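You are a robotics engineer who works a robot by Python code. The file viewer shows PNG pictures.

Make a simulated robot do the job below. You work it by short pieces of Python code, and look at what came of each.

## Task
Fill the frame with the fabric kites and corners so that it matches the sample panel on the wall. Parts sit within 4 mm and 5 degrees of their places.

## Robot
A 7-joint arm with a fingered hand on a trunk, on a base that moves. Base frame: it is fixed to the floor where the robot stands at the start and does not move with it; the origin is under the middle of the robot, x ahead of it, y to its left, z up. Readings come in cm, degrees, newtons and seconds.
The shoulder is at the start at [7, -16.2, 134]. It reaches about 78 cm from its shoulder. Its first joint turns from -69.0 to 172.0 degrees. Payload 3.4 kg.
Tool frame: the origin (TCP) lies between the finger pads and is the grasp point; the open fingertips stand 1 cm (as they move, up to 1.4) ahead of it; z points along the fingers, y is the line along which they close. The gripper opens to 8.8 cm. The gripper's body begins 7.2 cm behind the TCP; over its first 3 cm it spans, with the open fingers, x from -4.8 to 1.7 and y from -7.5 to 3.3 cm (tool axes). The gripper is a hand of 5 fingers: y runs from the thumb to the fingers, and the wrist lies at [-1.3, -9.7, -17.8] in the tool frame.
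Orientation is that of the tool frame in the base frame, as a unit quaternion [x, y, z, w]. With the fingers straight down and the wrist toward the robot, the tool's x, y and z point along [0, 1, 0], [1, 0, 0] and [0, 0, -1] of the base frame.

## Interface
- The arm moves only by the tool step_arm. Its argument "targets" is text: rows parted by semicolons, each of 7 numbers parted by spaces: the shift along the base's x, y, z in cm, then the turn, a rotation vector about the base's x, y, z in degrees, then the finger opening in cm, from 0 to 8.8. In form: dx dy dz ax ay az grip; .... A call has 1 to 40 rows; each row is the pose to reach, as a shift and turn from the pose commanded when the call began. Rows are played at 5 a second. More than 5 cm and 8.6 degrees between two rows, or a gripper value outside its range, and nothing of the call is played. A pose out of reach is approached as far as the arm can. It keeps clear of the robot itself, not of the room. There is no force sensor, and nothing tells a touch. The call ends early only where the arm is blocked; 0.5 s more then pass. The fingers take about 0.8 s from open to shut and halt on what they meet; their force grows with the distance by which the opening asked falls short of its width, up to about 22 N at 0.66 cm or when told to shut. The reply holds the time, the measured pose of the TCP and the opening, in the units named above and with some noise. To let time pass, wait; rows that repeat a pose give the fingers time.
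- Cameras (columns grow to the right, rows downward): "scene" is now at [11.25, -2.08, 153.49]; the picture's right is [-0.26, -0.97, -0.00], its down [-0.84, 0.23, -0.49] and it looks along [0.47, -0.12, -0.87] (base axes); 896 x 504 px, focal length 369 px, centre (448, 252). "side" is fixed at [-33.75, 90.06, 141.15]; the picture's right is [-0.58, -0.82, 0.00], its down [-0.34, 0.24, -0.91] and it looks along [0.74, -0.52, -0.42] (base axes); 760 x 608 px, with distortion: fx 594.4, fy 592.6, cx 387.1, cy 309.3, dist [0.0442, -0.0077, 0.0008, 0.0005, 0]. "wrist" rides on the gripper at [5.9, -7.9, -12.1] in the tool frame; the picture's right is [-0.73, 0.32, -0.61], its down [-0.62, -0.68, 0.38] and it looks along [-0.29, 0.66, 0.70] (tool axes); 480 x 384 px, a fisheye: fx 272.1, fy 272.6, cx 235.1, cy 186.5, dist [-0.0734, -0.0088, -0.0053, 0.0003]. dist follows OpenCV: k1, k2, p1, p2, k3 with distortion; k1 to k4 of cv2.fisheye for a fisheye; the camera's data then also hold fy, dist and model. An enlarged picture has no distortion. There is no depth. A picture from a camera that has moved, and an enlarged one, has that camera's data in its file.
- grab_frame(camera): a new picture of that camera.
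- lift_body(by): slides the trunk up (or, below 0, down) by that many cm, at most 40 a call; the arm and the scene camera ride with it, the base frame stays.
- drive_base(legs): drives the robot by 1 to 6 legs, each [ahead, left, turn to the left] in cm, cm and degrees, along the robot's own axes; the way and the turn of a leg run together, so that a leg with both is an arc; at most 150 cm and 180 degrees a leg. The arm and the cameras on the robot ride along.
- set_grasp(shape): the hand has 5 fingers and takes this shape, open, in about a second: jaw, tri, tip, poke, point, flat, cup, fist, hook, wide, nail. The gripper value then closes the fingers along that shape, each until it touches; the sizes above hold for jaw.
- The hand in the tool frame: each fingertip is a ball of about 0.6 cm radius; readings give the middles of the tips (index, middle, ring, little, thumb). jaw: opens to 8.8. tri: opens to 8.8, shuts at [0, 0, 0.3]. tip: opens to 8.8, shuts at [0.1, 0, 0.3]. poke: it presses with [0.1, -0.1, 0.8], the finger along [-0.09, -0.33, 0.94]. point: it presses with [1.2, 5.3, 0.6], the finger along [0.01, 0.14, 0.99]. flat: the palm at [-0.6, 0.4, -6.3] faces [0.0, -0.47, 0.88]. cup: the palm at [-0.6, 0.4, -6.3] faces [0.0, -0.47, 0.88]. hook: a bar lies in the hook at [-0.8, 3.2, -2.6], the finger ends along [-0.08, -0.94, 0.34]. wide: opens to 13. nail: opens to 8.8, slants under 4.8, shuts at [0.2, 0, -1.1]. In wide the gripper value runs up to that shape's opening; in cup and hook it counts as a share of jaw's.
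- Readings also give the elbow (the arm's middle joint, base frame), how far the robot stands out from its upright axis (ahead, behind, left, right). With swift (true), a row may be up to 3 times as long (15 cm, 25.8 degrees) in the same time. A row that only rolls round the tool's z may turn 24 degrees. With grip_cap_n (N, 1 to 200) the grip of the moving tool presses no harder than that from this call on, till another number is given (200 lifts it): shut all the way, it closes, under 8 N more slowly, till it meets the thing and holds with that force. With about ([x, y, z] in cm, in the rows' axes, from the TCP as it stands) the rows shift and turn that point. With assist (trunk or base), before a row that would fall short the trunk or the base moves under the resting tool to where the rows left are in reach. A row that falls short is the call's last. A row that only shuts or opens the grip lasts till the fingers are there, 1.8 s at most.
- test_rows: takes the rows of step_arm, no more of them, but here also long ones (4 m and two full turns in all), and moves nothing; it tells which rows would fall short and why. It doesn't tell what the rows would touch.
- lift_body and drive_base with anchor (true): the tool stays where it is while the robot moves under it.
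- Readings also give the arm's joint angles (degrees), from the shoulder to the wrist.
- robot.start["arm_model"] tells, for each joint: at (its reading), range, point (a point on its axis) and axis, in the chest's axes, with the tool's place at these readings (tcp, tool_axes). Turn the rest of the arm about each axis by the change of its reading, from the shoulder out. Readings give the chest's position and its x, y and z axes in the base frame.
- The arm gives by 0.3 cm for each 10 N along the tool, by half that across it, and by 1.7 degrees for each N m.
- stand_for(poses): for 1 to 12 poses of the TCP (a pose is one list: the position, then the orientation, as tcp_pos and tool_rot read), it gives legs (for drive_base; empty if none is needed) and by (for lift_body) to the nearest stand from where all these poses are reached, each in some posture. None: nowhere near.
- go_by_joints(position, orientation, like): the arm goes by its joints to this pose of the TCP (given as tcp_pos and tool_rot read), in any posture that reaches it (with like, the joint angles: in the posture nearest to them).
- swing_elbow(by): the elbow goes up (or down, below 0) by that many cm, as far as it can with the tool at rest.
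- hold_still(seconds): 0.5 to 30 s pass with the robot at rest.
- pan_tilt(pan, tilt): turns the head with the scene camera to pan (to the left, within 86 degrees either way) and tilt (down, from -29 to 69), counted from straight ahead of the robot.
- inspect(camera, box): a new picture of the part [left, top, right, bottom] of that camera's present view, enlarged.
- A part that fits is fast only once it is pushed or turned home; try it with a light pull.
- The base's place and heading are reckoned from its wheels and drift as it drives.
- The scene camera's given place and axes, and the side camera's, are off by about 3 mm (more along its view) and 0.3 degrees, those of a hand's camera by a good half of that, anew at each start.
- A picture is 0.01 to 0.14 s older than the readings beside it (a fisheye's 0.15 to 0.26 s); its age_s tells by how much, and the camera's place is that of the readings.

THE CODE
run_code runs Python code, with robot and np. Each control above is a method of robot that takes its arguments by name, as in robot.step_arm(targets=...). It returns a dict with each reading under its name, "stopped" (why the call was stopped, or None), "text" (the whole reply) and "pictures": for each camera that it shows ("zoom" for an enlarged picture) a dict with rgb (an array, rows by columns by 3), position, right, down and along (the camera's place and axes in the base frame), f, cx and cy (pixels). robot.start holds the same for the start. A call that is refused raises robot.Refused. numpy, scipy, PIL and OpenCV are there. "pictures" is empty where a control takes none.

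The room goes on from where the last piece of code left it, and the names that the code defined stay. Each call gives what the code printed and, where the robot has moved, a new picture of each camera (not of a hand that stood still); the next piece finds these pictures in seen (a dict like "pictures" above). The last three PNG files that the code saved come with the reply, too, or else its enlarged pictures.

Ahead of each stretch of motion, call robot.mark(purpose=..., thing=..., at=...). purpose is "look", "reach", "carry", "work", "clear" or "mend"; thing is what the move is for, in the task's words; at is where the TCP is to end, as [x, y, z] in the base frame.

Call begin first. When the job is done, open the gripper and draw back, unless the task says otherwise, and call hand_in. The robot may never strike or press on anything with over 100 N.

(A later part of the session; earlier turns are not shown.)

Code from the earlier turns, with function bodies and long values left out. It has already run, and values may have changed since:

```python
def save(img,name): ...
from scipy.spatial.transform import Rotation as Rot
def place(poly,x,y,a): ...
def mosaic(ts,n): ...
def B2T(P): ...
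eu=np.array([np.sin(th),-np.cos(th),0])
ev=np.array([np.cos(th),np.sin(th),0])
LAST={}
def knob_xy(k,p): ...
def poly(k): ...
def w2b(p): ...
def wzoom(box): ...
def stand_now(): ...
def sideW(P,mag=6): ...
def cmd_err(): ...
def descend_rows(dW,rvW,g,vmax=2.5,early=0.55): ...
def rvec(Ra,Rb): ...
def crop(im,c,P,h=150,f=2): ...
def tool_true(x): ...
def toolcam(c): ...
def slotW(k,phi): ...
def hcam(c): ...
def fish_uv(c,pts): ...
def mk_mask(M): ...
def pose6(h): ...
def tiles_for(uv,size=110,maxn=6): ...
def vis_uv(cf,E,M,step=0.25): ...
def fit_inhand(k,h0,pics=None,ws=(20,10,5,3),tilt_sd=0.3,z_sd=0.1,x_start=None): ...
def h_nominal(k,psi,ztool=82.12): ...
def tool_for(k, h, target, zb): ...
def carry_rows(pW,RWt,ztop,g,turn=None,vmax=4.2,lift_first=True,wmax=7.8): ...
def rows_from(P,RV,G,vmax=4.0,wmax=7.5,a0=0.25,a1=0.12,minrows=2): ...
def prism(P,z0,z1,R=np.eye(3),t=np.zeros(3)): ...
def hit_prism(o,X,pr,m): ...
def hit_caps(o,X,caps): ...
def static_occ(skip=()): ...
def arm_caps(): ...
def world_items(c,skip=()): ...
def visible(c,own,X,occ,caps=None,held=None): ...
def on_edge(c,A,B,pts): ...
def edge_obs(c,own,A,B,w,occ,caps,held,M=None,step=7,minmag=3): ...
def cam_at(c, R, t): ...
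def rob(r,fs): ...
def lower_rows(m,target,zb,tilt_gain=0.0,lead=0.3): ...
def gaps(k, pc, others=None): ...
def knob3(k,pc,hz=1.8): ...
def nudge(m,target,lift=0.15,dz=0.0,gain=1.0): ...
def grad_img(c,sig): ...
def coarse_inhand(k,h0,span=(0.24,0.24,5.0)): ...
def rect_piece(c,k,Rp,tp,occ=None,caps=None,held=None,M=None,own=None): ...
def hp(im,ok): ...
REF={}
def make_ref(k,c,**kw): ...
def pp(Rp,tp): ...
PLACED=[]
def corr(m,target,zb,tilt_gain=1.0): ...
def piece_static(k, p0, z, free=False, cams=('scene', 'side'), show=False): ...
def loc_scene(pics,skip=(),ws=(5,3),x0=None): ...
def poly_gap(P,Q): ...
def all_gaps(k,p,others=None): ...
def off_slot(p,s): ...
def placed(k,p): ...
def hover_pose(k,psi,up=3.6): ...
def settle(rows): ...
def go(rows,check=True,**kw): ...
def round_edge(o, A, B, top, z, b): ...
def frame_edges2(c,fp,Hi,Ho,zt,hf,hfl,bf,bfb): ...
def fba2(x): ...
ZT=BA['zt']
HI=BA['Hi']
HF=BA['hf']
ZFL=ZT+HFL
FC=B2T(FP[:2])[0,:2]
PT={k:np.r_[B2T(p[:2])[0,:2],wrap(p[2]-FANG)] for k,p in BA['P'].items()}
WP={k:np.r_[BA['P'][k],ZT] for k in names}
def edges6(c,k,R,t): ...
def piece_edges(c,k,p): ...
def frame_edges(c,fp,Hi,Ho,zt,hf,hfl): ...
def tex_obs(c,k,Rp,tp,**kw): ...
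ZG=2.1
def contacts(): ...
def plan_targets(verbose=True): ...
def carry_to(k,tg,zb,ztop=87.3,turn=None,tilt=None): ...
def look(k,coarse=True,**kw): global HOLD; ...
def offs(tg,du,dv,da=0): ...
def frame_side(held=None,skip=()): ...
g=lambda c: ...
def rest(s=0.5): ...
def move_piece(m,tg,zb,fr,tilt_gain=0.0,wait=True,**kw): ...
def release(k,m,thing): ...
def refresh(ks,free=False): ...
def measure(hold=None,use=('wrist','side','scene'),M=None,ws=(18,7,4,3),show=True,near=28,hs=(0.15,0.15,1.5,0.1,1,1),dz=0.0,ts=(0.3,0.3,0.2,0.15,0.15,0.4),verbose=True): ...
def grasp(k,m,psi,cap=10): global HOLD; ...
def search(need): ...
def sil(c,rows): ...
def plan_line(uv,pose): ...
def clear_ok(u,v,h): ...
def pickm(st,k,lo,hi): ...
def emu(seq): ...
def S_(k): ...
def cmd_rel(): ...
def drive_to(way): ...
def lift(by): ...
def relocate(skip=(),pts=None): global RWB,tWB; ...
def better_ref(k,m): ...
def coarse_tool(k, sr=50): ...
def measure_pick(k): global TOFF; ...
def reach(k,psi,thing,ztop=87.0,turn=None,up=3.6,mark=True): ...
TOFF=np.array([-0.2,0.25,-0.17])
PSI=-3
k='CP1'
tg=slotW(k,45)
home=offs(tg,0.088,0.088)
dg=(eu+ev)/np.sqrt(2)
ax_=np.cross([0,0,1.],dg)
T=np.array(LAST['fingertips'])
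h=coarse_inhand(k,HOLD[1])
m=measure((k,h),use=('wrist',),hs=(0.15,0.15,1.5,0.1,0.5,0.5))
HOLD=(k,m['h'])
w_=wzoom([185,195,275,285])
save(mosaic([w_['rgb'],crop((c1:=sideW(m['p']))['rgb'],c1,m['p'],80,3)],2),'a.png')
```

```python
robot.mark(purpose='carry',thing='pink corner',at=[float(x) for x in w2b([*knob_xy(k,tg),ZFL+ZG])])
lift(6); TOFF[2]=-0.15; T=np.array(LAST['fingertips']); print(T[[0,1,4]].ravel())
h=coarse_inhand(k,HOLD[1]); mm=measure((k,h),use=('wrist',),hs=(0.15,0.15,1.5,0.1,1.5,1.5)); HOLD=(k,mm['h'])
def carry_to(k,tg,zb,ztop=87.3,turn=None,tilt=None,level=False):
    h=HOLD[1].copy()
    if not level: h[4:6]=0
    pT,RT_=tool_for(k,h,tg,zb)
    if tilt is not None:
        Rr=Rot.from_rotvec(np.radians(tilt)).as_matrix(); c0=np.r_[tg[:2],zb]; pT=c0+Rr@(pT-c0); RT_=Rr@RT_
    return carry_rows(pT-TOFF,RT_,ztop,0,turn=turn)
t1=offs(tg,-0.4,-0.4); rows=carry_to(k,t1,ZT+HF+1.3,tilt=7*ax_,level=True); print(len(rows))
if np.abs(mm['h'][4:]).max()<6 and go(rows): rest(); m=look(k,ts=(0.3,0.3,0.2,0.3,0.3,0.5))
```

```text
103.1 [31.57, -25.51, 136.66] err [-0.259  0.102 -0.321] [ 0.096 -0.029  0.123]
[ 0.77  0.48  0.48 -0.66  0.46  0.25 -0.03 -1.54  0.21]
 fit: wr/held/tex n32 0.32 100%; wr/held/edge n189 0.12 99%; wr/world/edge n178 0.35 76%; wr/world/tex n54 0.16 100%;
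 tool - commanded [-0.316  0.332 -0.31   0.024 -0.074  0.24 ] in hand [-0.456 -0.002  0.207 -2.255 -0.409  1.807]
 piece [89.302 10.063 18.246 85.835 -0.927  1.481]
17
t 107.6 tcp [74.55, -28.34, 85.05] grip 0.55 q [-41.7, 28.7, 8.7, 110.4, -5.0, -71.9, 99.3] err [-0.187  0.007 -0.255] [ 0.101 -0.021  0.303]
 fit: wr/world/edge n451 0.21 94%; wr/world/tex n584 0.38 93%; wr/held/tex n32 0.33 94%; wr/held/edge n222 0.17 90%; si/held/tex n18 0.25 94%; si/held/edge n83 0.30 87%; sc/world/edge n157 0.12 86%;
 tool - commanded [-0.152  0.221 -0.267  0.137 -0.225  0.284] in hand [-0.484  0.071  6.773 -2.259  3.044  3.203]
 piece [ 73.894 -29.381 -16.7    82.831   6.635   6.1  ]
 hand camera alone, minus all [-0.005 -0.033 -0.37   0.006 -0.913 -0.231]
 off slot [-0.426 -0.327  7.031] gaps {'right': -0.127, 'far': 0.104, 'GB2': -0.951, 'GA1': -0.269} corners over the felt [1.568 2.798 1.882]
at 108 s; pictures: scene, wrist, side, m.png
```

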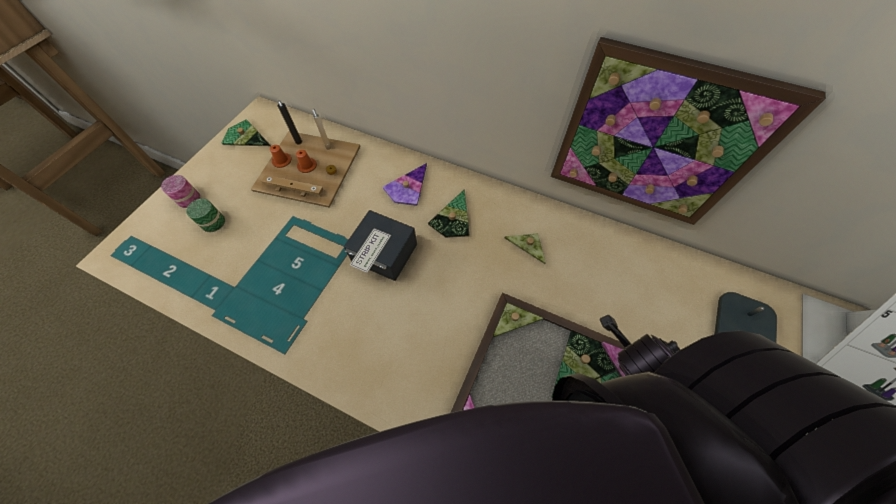

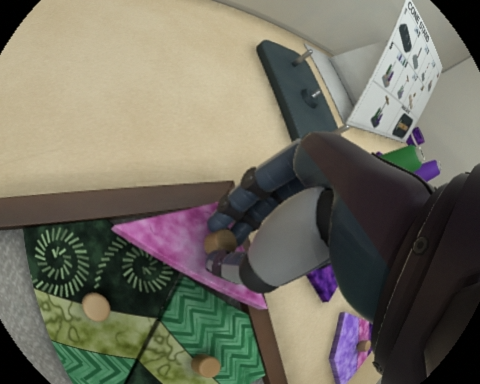

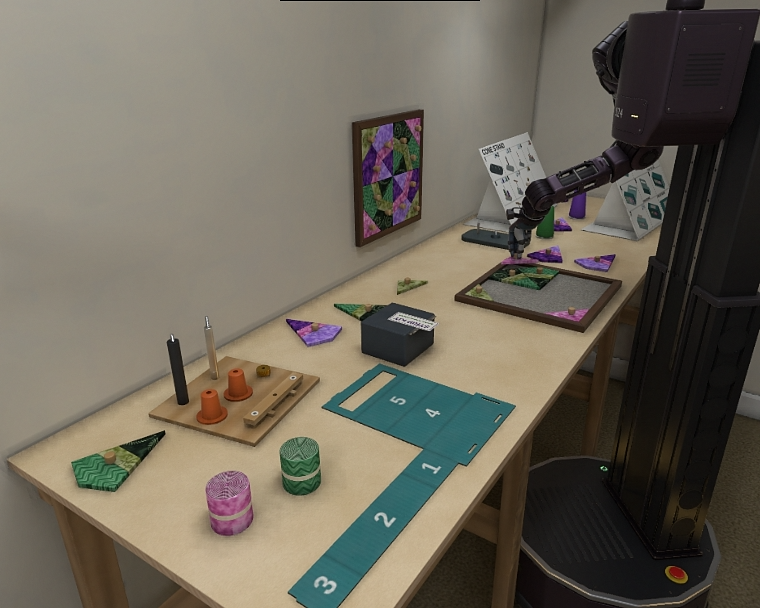

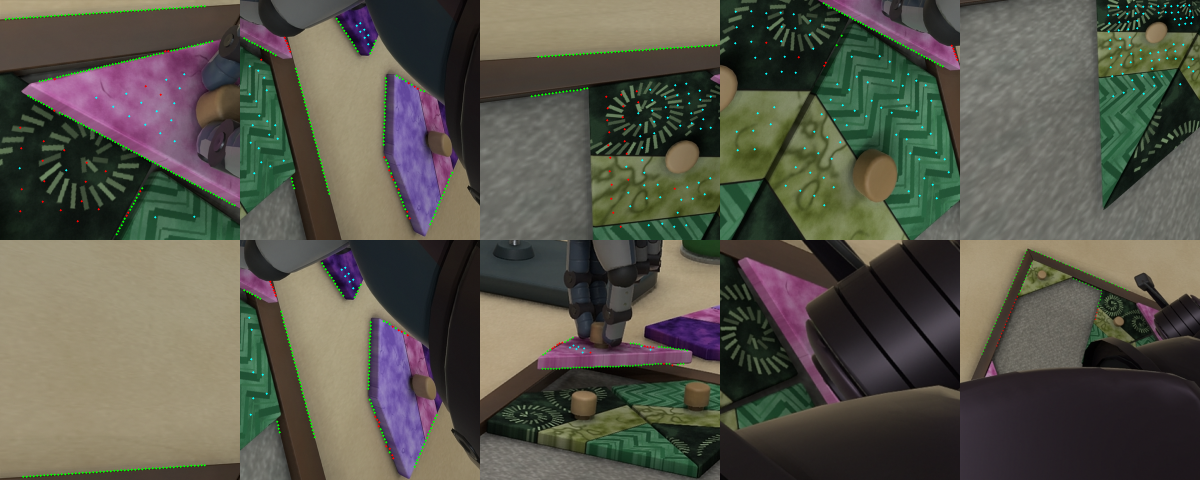

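```python
print(np.array(LAST['fingertips'])[[0,1,4]].ravel())
rest(0.8); print(np.array(LAST['fingertips'])[[0,1,4]].ravel()); m=look(k,ts=(0.3,0.3,0.2,0.3,0.3,0.5))
w_=wzoom([185,195,275,285]); save(mosaic([w_['rgb'],crop((c1:=sideW(m['p']))['rgb'],c1,m['p'],80,3)],2),'a.png')
```

```text
[ 0.75  0.46  0.27 -0.68  0.67  0.45 -0.08 -1.48  0.18]
[ 0.84  0.62  0.39 -0.68  0.67  0.45 -0.04 -1.56  0.19]
 fit: wr/world/edge n317 0.21 94%; wr/world/tex n588 0.31 96%; wr/held/tex n64 0.29 98%; wr/held/edge n345 0.16 99%; si/held/tex n16 0.28 100%; si/held/edge n82 0.20 84%; sc/world/edge n162 0.11 85%;
 tool - commanded [-0.11   0.255 -0.294  0.113 -0.299  0.276] in hand [-0.472  0.089  4.652 -2.25   3.022  3.017]
 piece [ 73.959 -29.336 -18.852  82.812   6.518   5.863]
 hand camera alone, minus all [-0.004  0.001 -0.006  0.016 -0.019 -0.229]
 off slot [-0.445 -0.25   4.879] gaps {'right': 0.083, 'far': 0.118, 'GB2': -0.7, 'GA1': -0.225} corners over the felt [1.555 2.744 1.892]
at 109 s; pictures: scene, wrist, side, m.png, a.png
```

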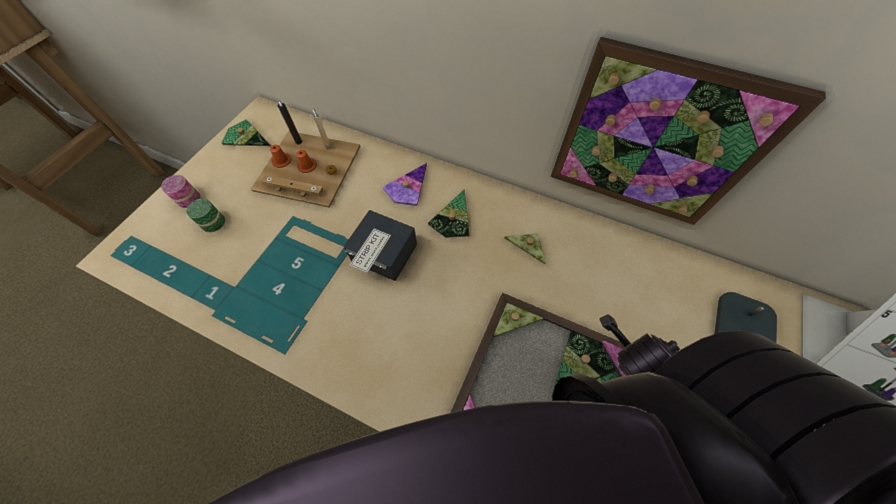

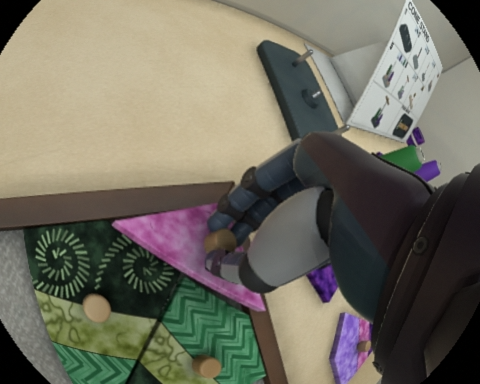

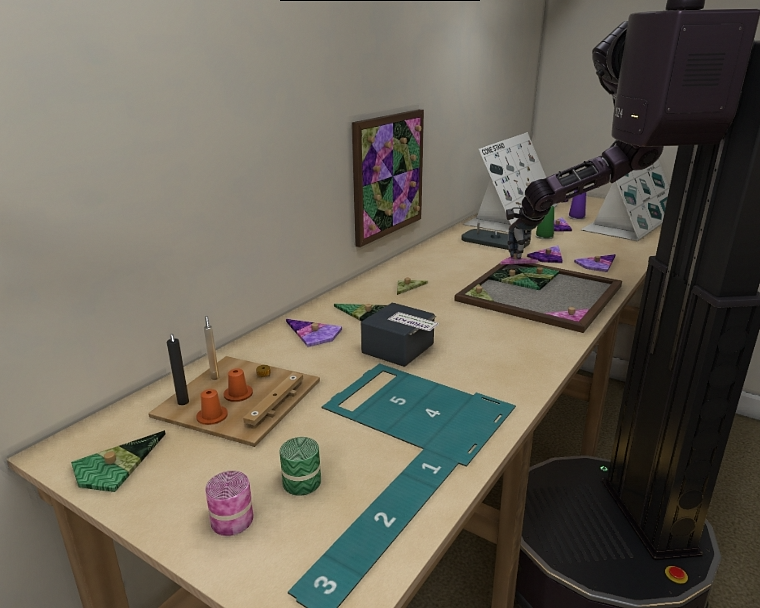

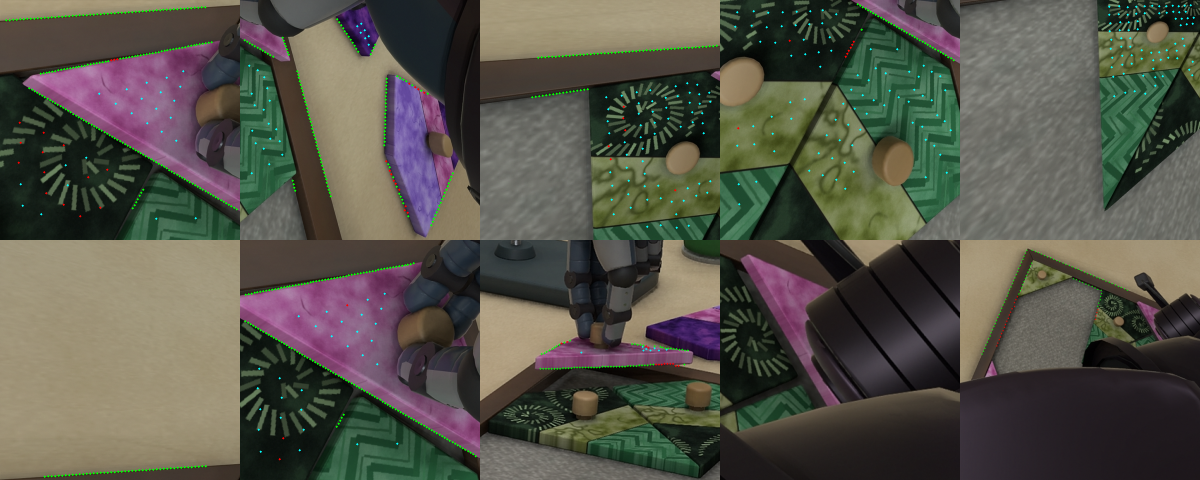

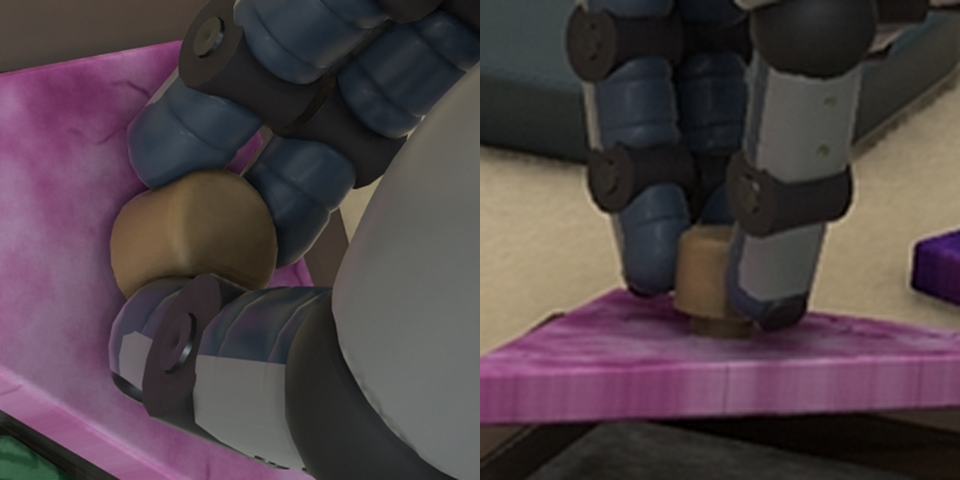

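```python
def corr6(m,target,zb,tilt):
    pc=m['piece']; Rp,tp=pose6(pc); Rn,tn=pose6([*target[:3],zb,tilt[0],tilt[1]]); Rr=Rn@Rp.T
    d=RWB.T@(tn+Rr@(m['p']-tp)-m['p']); rv=RWB.T@np.degrees(Rot.from_matrix(Rr).as_rotvec()); print(' shift',d,'turn',rv); return d,rv
def move6(m,target,zb,tilt,fr,wait=True):
    d,rv=corr6(m,target,zb,tilt)
    rows=np.array([[a*d[0],a*d[1],b*d[2],*(c*rv),0] for a,b,c in fr]); r=go(rows)
    if r and wait: rest()
    return r
def true_gaps(k,pc):
    R,t=pose6(pc); P=np.c_[poly(k),np.zeros(len(poly(k)))]@R.T+t; T=B2T(P)[:,:2]-FC
    print(' underside corners: to side wall',HI-abs(T[:,0]),'to far/near wall',HI-abs(T[:,1]),'over the rim',P[:,2]-ZT-HF,{q:round(poly_gap(P[:,:2],place(poly(q),*WP[q][:3])),3) for q in PLACED if q!=k and np.linalg.norm(WP[q][:2]-t[:2])<10})
ZRIM=ZT+HF
t1=offs(tg,-0.33,-0.33)
move6(m,t1,ZRIM+0.17,9*ax_,[(0.5,0.03,0.5),(1,0.12,1),(1,0.35,1),(1,0.62,1),(1,0.85,1),(1,1,1)])
m=look(k,ts=(0.3,0.3,0.2,0.3,0.3,0.5)); true_gaps(k,m['piece']); print(np.array(LAST['fingertips'])[[0,1,4]].ravel())
```

```text
shift [ 0.05  -0.049 -1.001] turn [-3.57   2.682 -4.541]
t 110.5 tcp [74.44, -28.2, 83.97] grip 0.63 q [-36.9, 28.1, 7.9, 107.0, -2.7, -78.4, 98.2] err [-0.347  0.196 -0.334] [0.089 0.223 0.361]
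 fit: wr/world/tex n578 0.24 95%; wr/held/tex n50 0.22 88%; wr/held/edge n276 0.18 97%; wr/world/edge n380 0.26 93%; si/held/tex n20 0.16 95%; si/held/edge n92 0.60 72%; sc/world/edge n153 0.11 86%;
 tool - commanded [-0.205  0.31  -0.234  0.168 -0.014  0.32 ] in hand [-0.478  0.022 -3.338 -2.259  0.413  4.247]
 piece [ 73.782 -29.471 -32.246  81.879   2.017  10.823]
 hand camera alone, minus all [ 0.006 -0.008  0.012  0.007 -0.382 -0.591]
 off slot [-0.383 -0.464 -8.515] gaps {'right': 0.101, 'far': -0.219, 'GB2': -0.381, 'GA1': -1.133} corners over the felt [0.453 1.066 1.874]
 underside corners: to side wall [0.135 8.119 1.263] to far/near wall [ 1.037 -0.213  8.936] over the rim [-0.45   0.163  0.972] {'GB2': np.float64(-0.351), 'GA1': np.float64(-1.063)}
[ 0.61  0.66  0.42 -0.84  0.53  0.26 -0.04 -1.56  0.19]
at 111 s; pictures: scene, wrist, side, m.png
```

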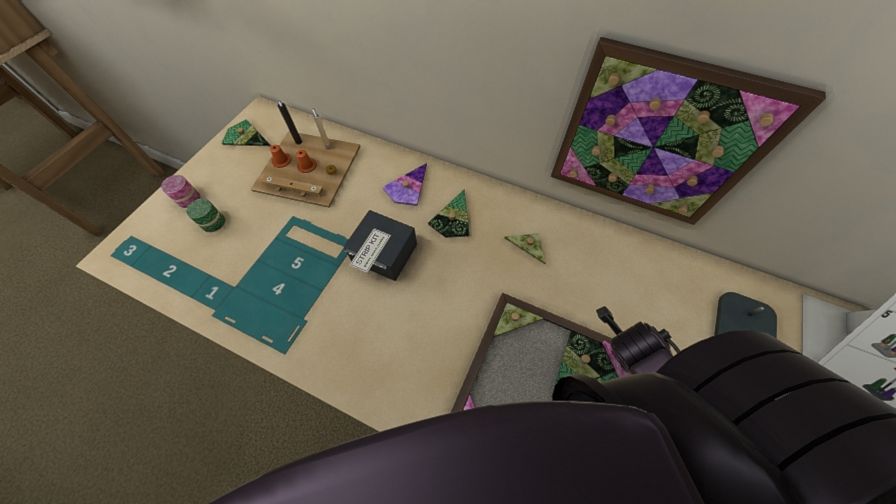

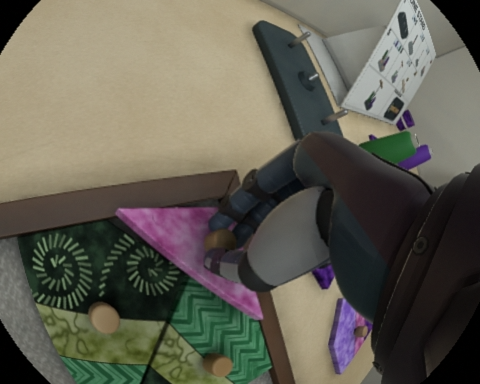

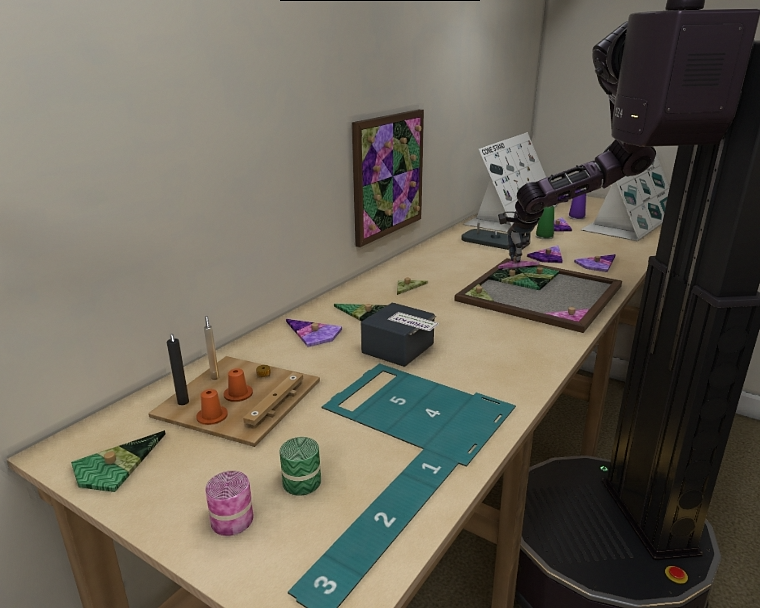

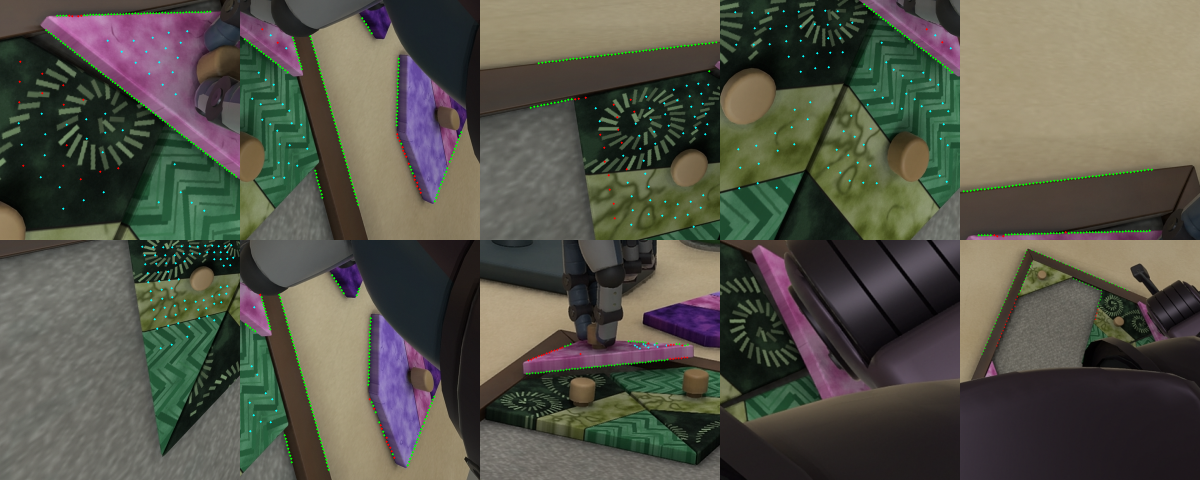

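```python
def tips3(): return np.array(LAST['fingertips'])[[0,1,4]].ravel()
rv=RWB.T@(np.array([0,0,3.5])+np.r_[(9*ax_)[:2]-m['piece'][4:6],0]*0.5)
go(np.array([[0,0,0.06,*(rv*0.5),0],[0,0,0.1,*rv,0]]),check=False,grip_cap_n=5); print(tips3())
for i in range(2):
    rest(0.5); print(tips3()); h=coarse_inhand(k,HOLD[1],span=(0.24,0.24,8)); HOLD=(k,h); m=look(k,coarse=False,ts=(0.3,0.3,0.2,0.3,0.3,0.5),hs=(0.15,0.15,1.5,0.1,2,2))
true_gaps(k,m['piece'])
```

```text
t 111.9 tcp [74.56, -28.34, 84.12] grip 0.76 q [-38.6, 29.3, 6.7, 107.6, -4.1, -75.3, 98.9] err [-0.227  0.056 -0.284] [-0.035  0.215  0.015]
[ 0.77  0.63  0.32 -0.8   0.65  0.29 -0.2  -1.57  0.21]
[ 0.69  0.67  0.44 -0.79  0.44  0.37 -0.11 -1.53  0.16]
 fit: wr/world/tex n522 0.30 96%; wr/held/tex n32 0.22 100%; wr/held/edge n201 0.19 100%; wr/world/edge n254 0.17 94%; si/held/tex n8 0.38 88%; si/held/edge n86 0.28 94%; sc/world/edge n148 0.13 85%;
 tool - commanded [-0.138  0.281 -0.235  0.051 -0.089  0.03 ] in hand [-0.5    0.042  1.669 -2.271  2.093  4.391]
 piece [ 73.876 -29.484 -23.681  81.955   3.676   8.986]
 hand camera alone, minus all [ 0.003 -0.016 -0.19   0.007 -0.572 -0.473]
 off slot [-0.337 -0.38   0.05 ] gaps {'right': 0.42, 'far': 0.466, 'GB2': -0.315, 'GA1': -0.259} corners over the felt [0.562 1.504 1.552]
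[ 0.73  0.61  0.31 -0.79  0.44  0.37 -0.04 -1.6   0.2 ]
 fit: wr/world/tex n522 0.31 95%; wr/held/tex n32 0.21 97%; wr/held/edge n203 0.15 100%; wr/world/edge n259 0.16 93%; si/held/tex n10 0.28 100%; si/held/edge n87 0.30 92%; sc/world/edge n148 0.13 85%;
 tool - commanded [-0.133  0.289 -0.235  0.06  -0.071  0.025] in hand [-0.534  0.051  1.396 -2.269  2.154  4.422]
 piece [ 73.854 -29.453 -23.96   81.96    3.755   9.005]
 hand camera alone, minus all [ 0.004 -0.011 -0.065  0.006 -0.32  -0.593]
 off slot [-0.374 -0.39  -0.23 ] gaps {'right': 0.451, 'far': 0.456, 'GB2': -0.347, 'GA1': -0.293} corners over the felt [0.564 1.512 1.557]
 underside corners: to side wall [0.489 8.537 0.463] to far/near wall [0.528 0.437 8.572] over the rim [-0.339  0.61   0.655] {'GB2': np.float64(-0.319), 'GA1': np.float64(-0.265)}
at 113 s; pictures: scene, wrist, side, m.png
```

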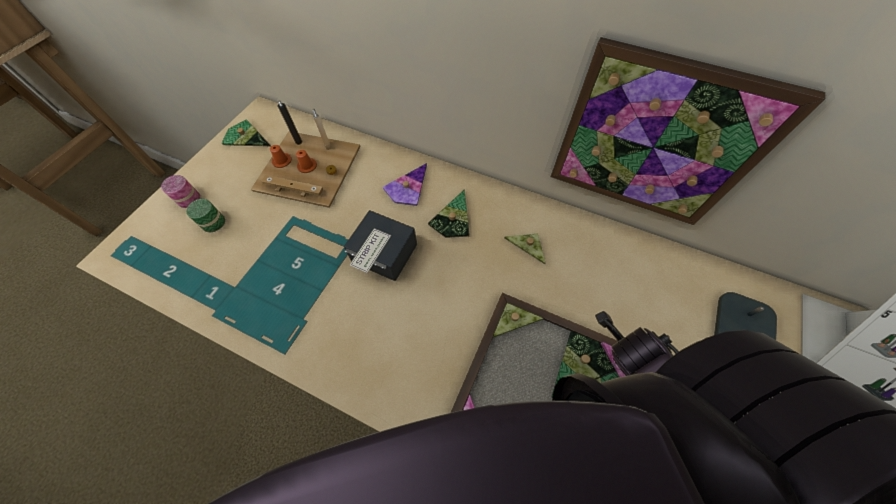

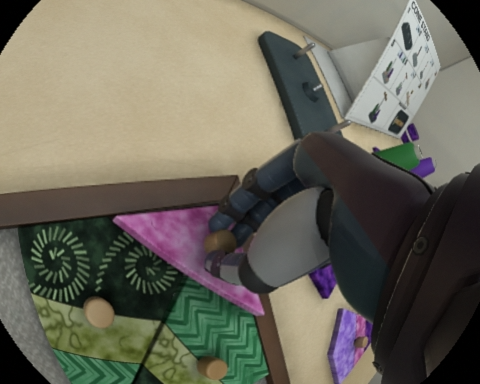

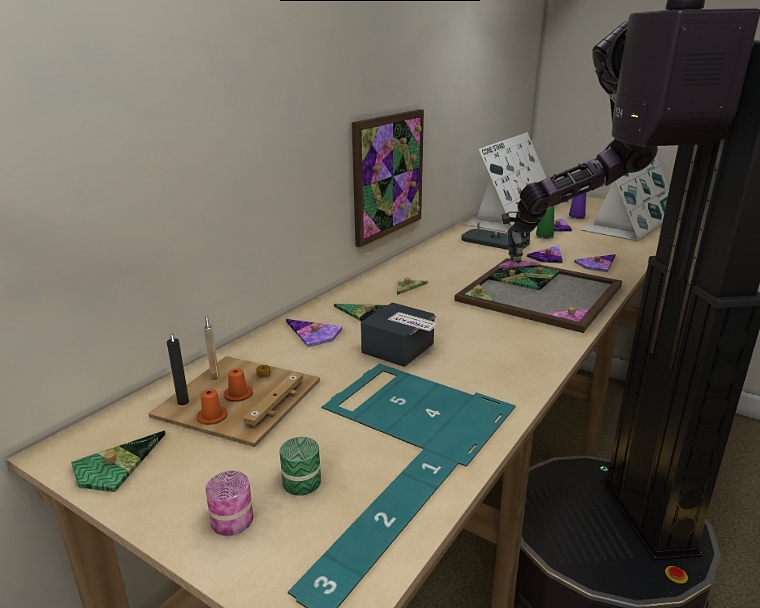

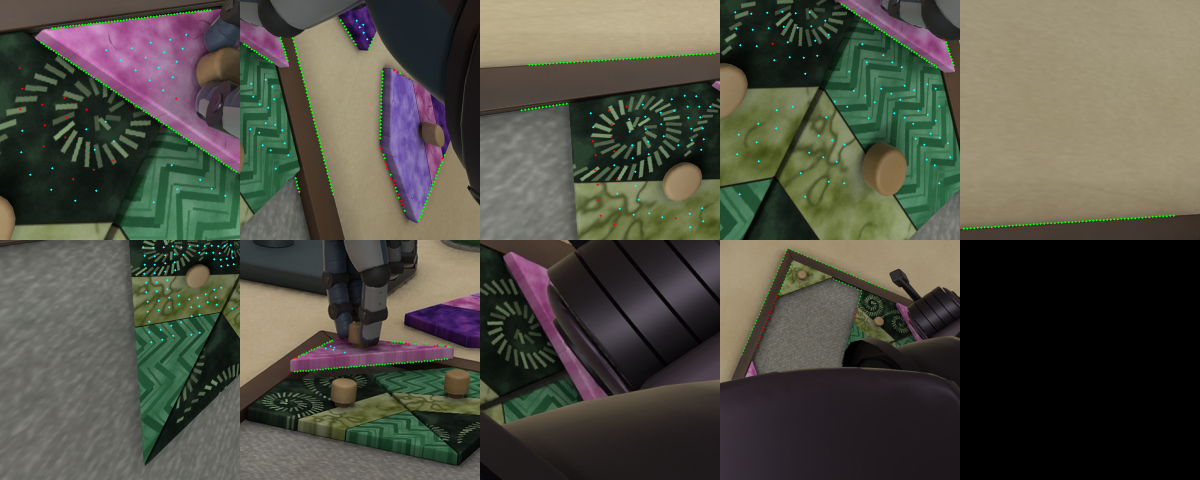

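```python
t2=offs(tg,0.11,0.11)
move6(m,t2,ZRIM+0.0,6.5*ax_,[(0.25,0.15,0.1),(0.6,0.4,0.4),(0.9,0.75,0.8),(1,1,1)])
m=look(k,ts=(0.3,0.3,0.2,0.3,0.3,0.5),hs=(0.15,0.15,1.5,0.1,2,2)); true_gaps(k,m['piece']); print(tips3())
```

```text
shift [ 0.53  -0.207 -0.27 ] turn [-1.01  -3.101  0.217]
t 114.2 tcp [75.0, -28.49, 83.94] grip 0.81 q [-38.2, 28.3, 5.9, 106.5, -8.9, -74.7, 100.5] err [-0.317  0.113 -0.194] [ 0.132  0.012 -0.207]
 fit: wr/world/edge n311 0.26 96%; wr/world/tex n678 0.43 91%; wr/held/tex n34 0.25 94%; wr/held/edge n201 0.19 100%; si/held/tex n22 0.34 95%; si/held/edge n85 0.29 94%; sc/world/edge n146 0.13 84%;
 tool - commanded [-0.168  0.249 -0.202  0.113 -0.171 -0.087] in hand [-0.649  0.105  1.865 -2.237  3.498  5.849]
 piece [ 74.385 -29.661 -23.3    81.717   4.5     6.564]
 hand camera alone, minus all [ 0.002 -0.015 -0.151  0.007 -0.395 -0.546]
 off slot [0.013 0.029 0.43 ] gaps {'right': 0.034, 'far': 0.038, 'GB2': 0.22, 'GA1': 0.279} corners over the felt [0.449 1.381 1.075]
 underside corners: to side wall [0.125 8.176 0.028] to far/near wall [0.058 0.083 8.138] over the rim [-0.453  0.479  0.172] {'GB2': np.float64(0.238), 'GA1': np.float64(0.296)}
[ 0.72  0.47  0.36 -0.79  0.44  0.37 -0.04 -1.6   0.2 ]
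at 115 s; pictures: scene, wrist, side, m.png
```

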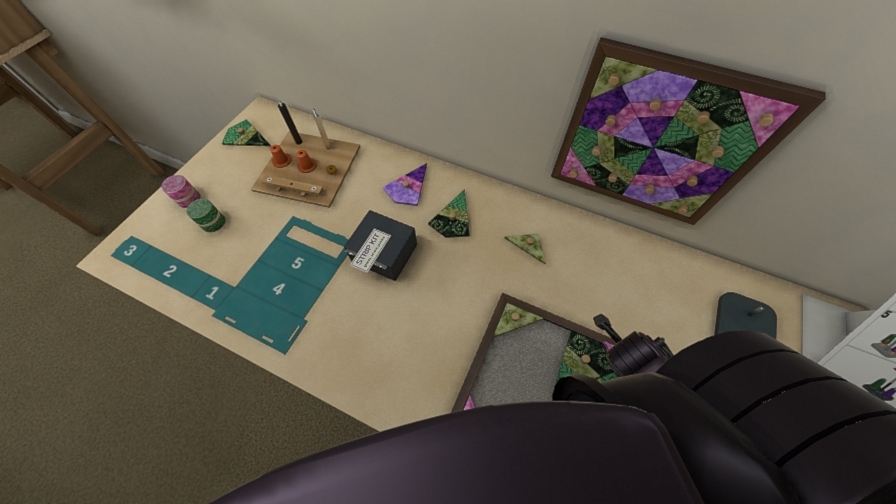

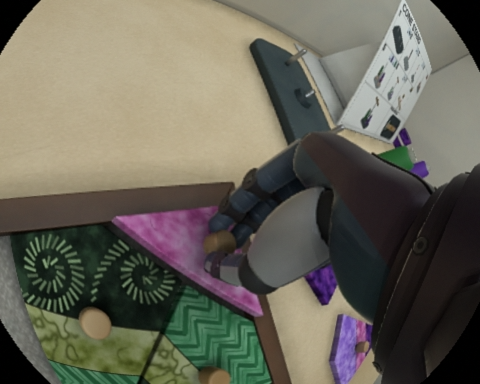

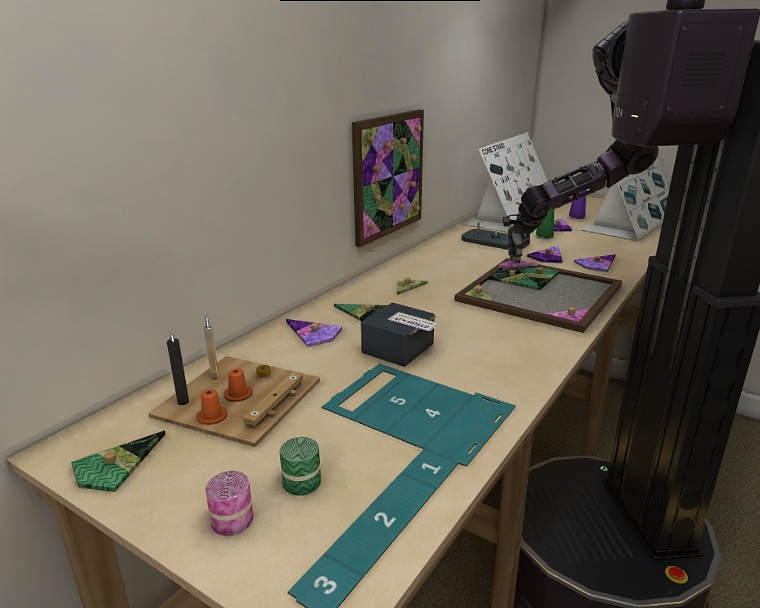

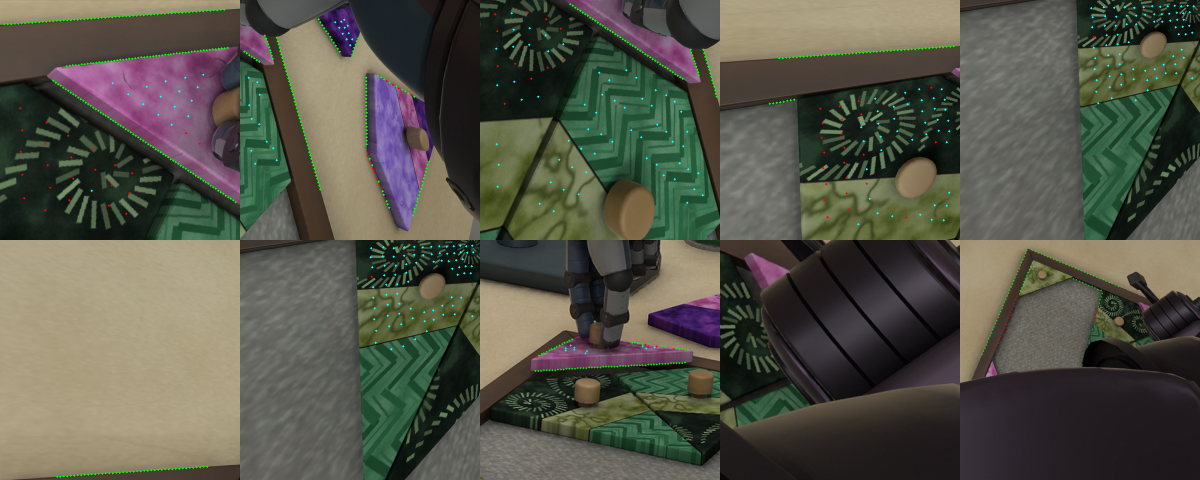

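```python
t3=offs(tg,-0.02,-0.02)
move6(m,t3,ZFL-0.06,0.6*ax_,[(0.1,0.1,0.2),(0.3,0.27,0.5),(0.5,0.47,0.8),(0.8,0.7,1),(1,0.9,1),(1,1,1)])
m=look(k,ts=(0.3,0.3,0.3,0.3,0.3,0.5),hs=(0.15,0.15,1.5,0.1,2,2)); true_gaps(k,m['piece']); print(tips3())
```

```text
shift [-0.301  0.168 -0.955] turn [-4.088 -6.134 -0.422]
t 116.4 tcp [74.7, -28.38, 83.09] grip 0.73 q [-34.7, 18.9, 7.3, 103.4, -23.4, -74.6, 97.1] err [-0.316  0.055 -0.09 ] [ 0.103 -0.124  0.211]
 fit: wr/world/tex n454 0.45 88%; wr/held/tex n30 0.15 100%; wr/world/edge n259 0.11 95%; si/held/tex n40 0.17 100%; sc/world/edge n137 0.12 84%;
 tool - commanded [-0.171  0.308 -0.191  0.272 -0.212  0.377] in hand [-0.551  0.095  1.653 -2.21   3.455  5.522]
 piece [ 74.407 -29.635 -23.599  80.735   0.216   0.236]
 hand camera alone, minus all [-0.009 -0.004 -0.075  0.005  0.086 -0.102]
 off slot [-0.004  0.059  0.132] gaps {'right': 0.079, 'far': 0.022, 'GB2': 0.231, 'GA1': 0.287} corners over the felt [-0.033  0.007 -0.013]
 underside corners: to side wall [0.098 8.202 0.079] to far/near wall [0.022 0.041 8.127] over the rim [-0.936 -0.895 -0.916] {'GB2': np.float64(0.231), 'GA1': np.float64(0.287)}
[ 0.71  0.59  0.31 -0.67  0.53  0.3  -0.04 -1.6   0.2 ]
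at 117 s; pictures: scene, wrist, side, m.png
```

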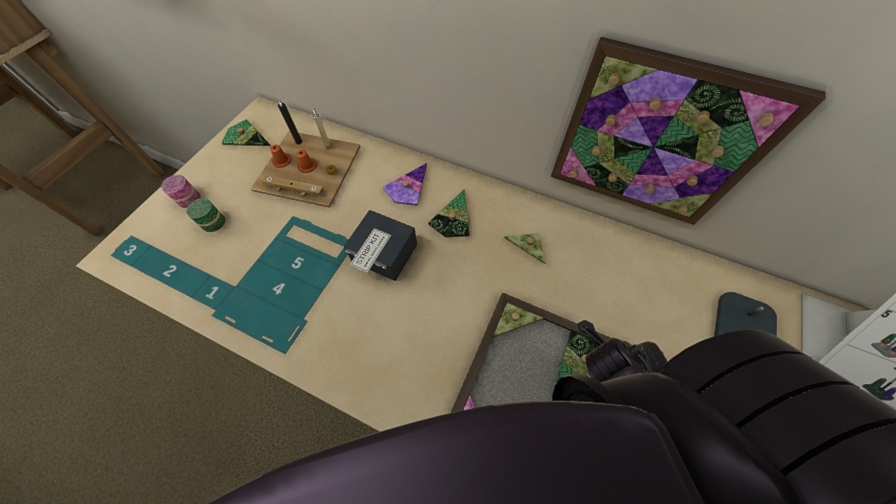

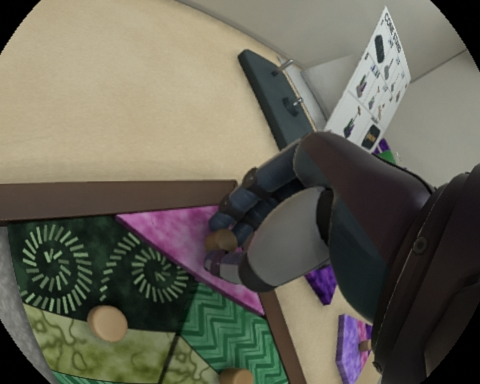

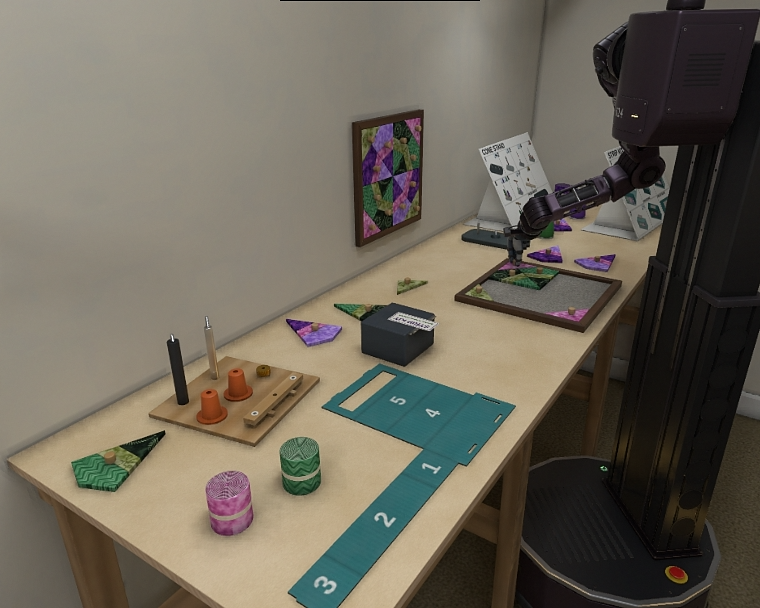

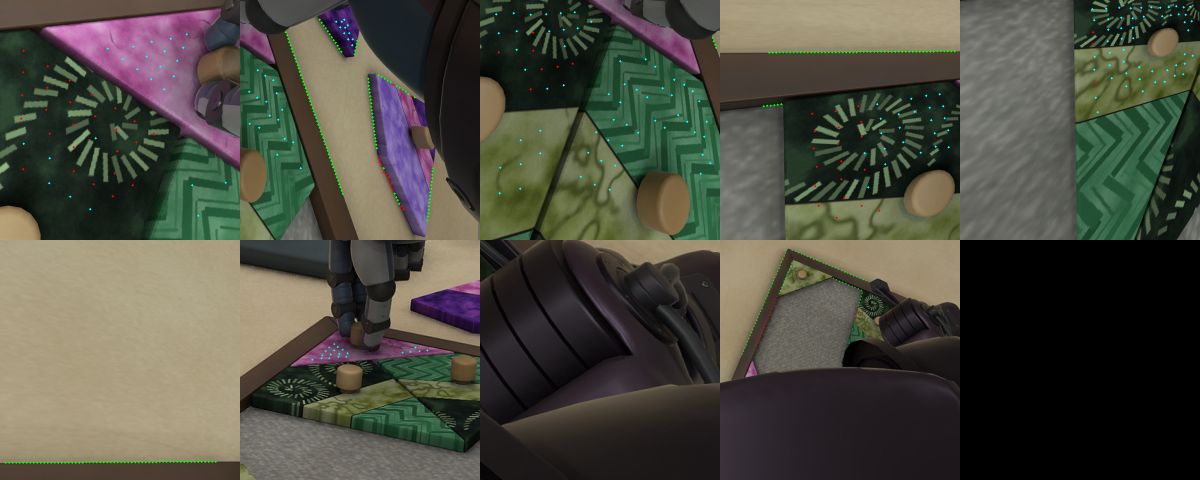

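```python
p=release(k,m,'pink corner'); TOFF=np.array([-0.22,0.28,-0.25])
st=stand_now(); lo=(*st[:3],130.5)
for psi in (105,115):
  for M2 in ((48,22,10,136),(48,22,0,135),(47,21,5,133),(48,22,-10,134)):
    seq=[(st,S_('CP1'),88,-48),(st,PT['CO1'],92,psi),(lo,PT['CO1'],82,psi),(M2,S_('CO1'),88,psi-121.5),(M2,S_('CO1'),82.8,psi-121.5),(M2,S_('CO1'),88,psi-121.5),(M2,(92,60),98,-85),(M2,PT['PA2'],98,-85),(M2,PT['PA2'],82,-85),(M2,PT['PA2'],97,-85),(M2,S_('PA2'),88,63),(M2,S_('PA2'),82.8,63)]
    print(psi,M2,emu(seq))
```

```text
CP1 [ 74.39  -29.596 -23.853  80.749   0.      0.   ] n [16] med 0.08
 after letting go [-0.047  0.057 -0.122] {'right': 0.129, 'far': 0.019, 'GB2': 0.2, 'GA1': 0.255}
105 (48, 22, 10, 136) (14, "would fall short: row 5, 8, 9, 10 (row 5: the arm would meet the robot's body; short by 4.1 cm and 8.0 degrees; another posture of the arm reaches the last pose; with assist the robot looks for a place from which the rows are in reach)")
105 (48, 22, 0, 135) (14, "would fall short: row 5, 8, 9, 10 (row 5: the arm would meet the robot's body; short by 3.2 cm and 6.0 degrees; another posture of the arm reaches the last pose; with assist the robot looks for a place from which the rows are in reach)")
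105 (47, 21, 5, 133) (14, "would fall short: row 5, 8, 9, 10 (row 5: the arm would meet the robot's body; short by 1.9 cm and 4.0 degrees; another posture of the arm reaches the last pose; with assist the robot looks for a place from which the rows are in reach)")
105 (48, 22, -10, 134) (14, "would fall short: row 5, 8, 9, 10 (row 5: the arm would meet the robot's body; short by 2.5 cm and 4.0 degrees; another posture of the arm reaches the last pose; with assist the robot looks for a place from which the rows are in reach)")
115 (48, 22, 10, 136) (14, "would fall short: row 5, 8 (row 5: the arm would meet the robot's body; short by 2.8 cm and 6.0 degrees; another posture of the arm reaches the last pose; with assist the robot looks for a place from which the rows are in reach)")
115 (48, 22, 0, 135) (14, "would fall short: row 8, 9, 10 (row 8: the arm would meet the robot's body; short by 18.6 cm and 32.0 degrees; another posture of the arm reaches the last pose; with assist the robot looks for a place from which the rows are in reach)")
115 (47, 21, 5, 133) (14, "would fall short: row 8, 9, 10 (row 8: the arm would meet the robot's body; short by 21.1 cm and 36.0 degrees; another posture of the arm reaches the last pose; with assist the robot looks for a place from which the rows are in reach)")
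115 (48, 22, -10, 134) (14, "would fall short: row 8, 9, 10 (row 8: the arm would meet the robot's body; short by 21.3 cm and 36.0 degrees; another posture of the arm reaches the last pose; with assist the robot looks for a place from which the rows are in reach)")
at 118 s; pictures: scene, wrist, side, 777_zoom.png, 779_zoom.png, 780_zoom.png
```

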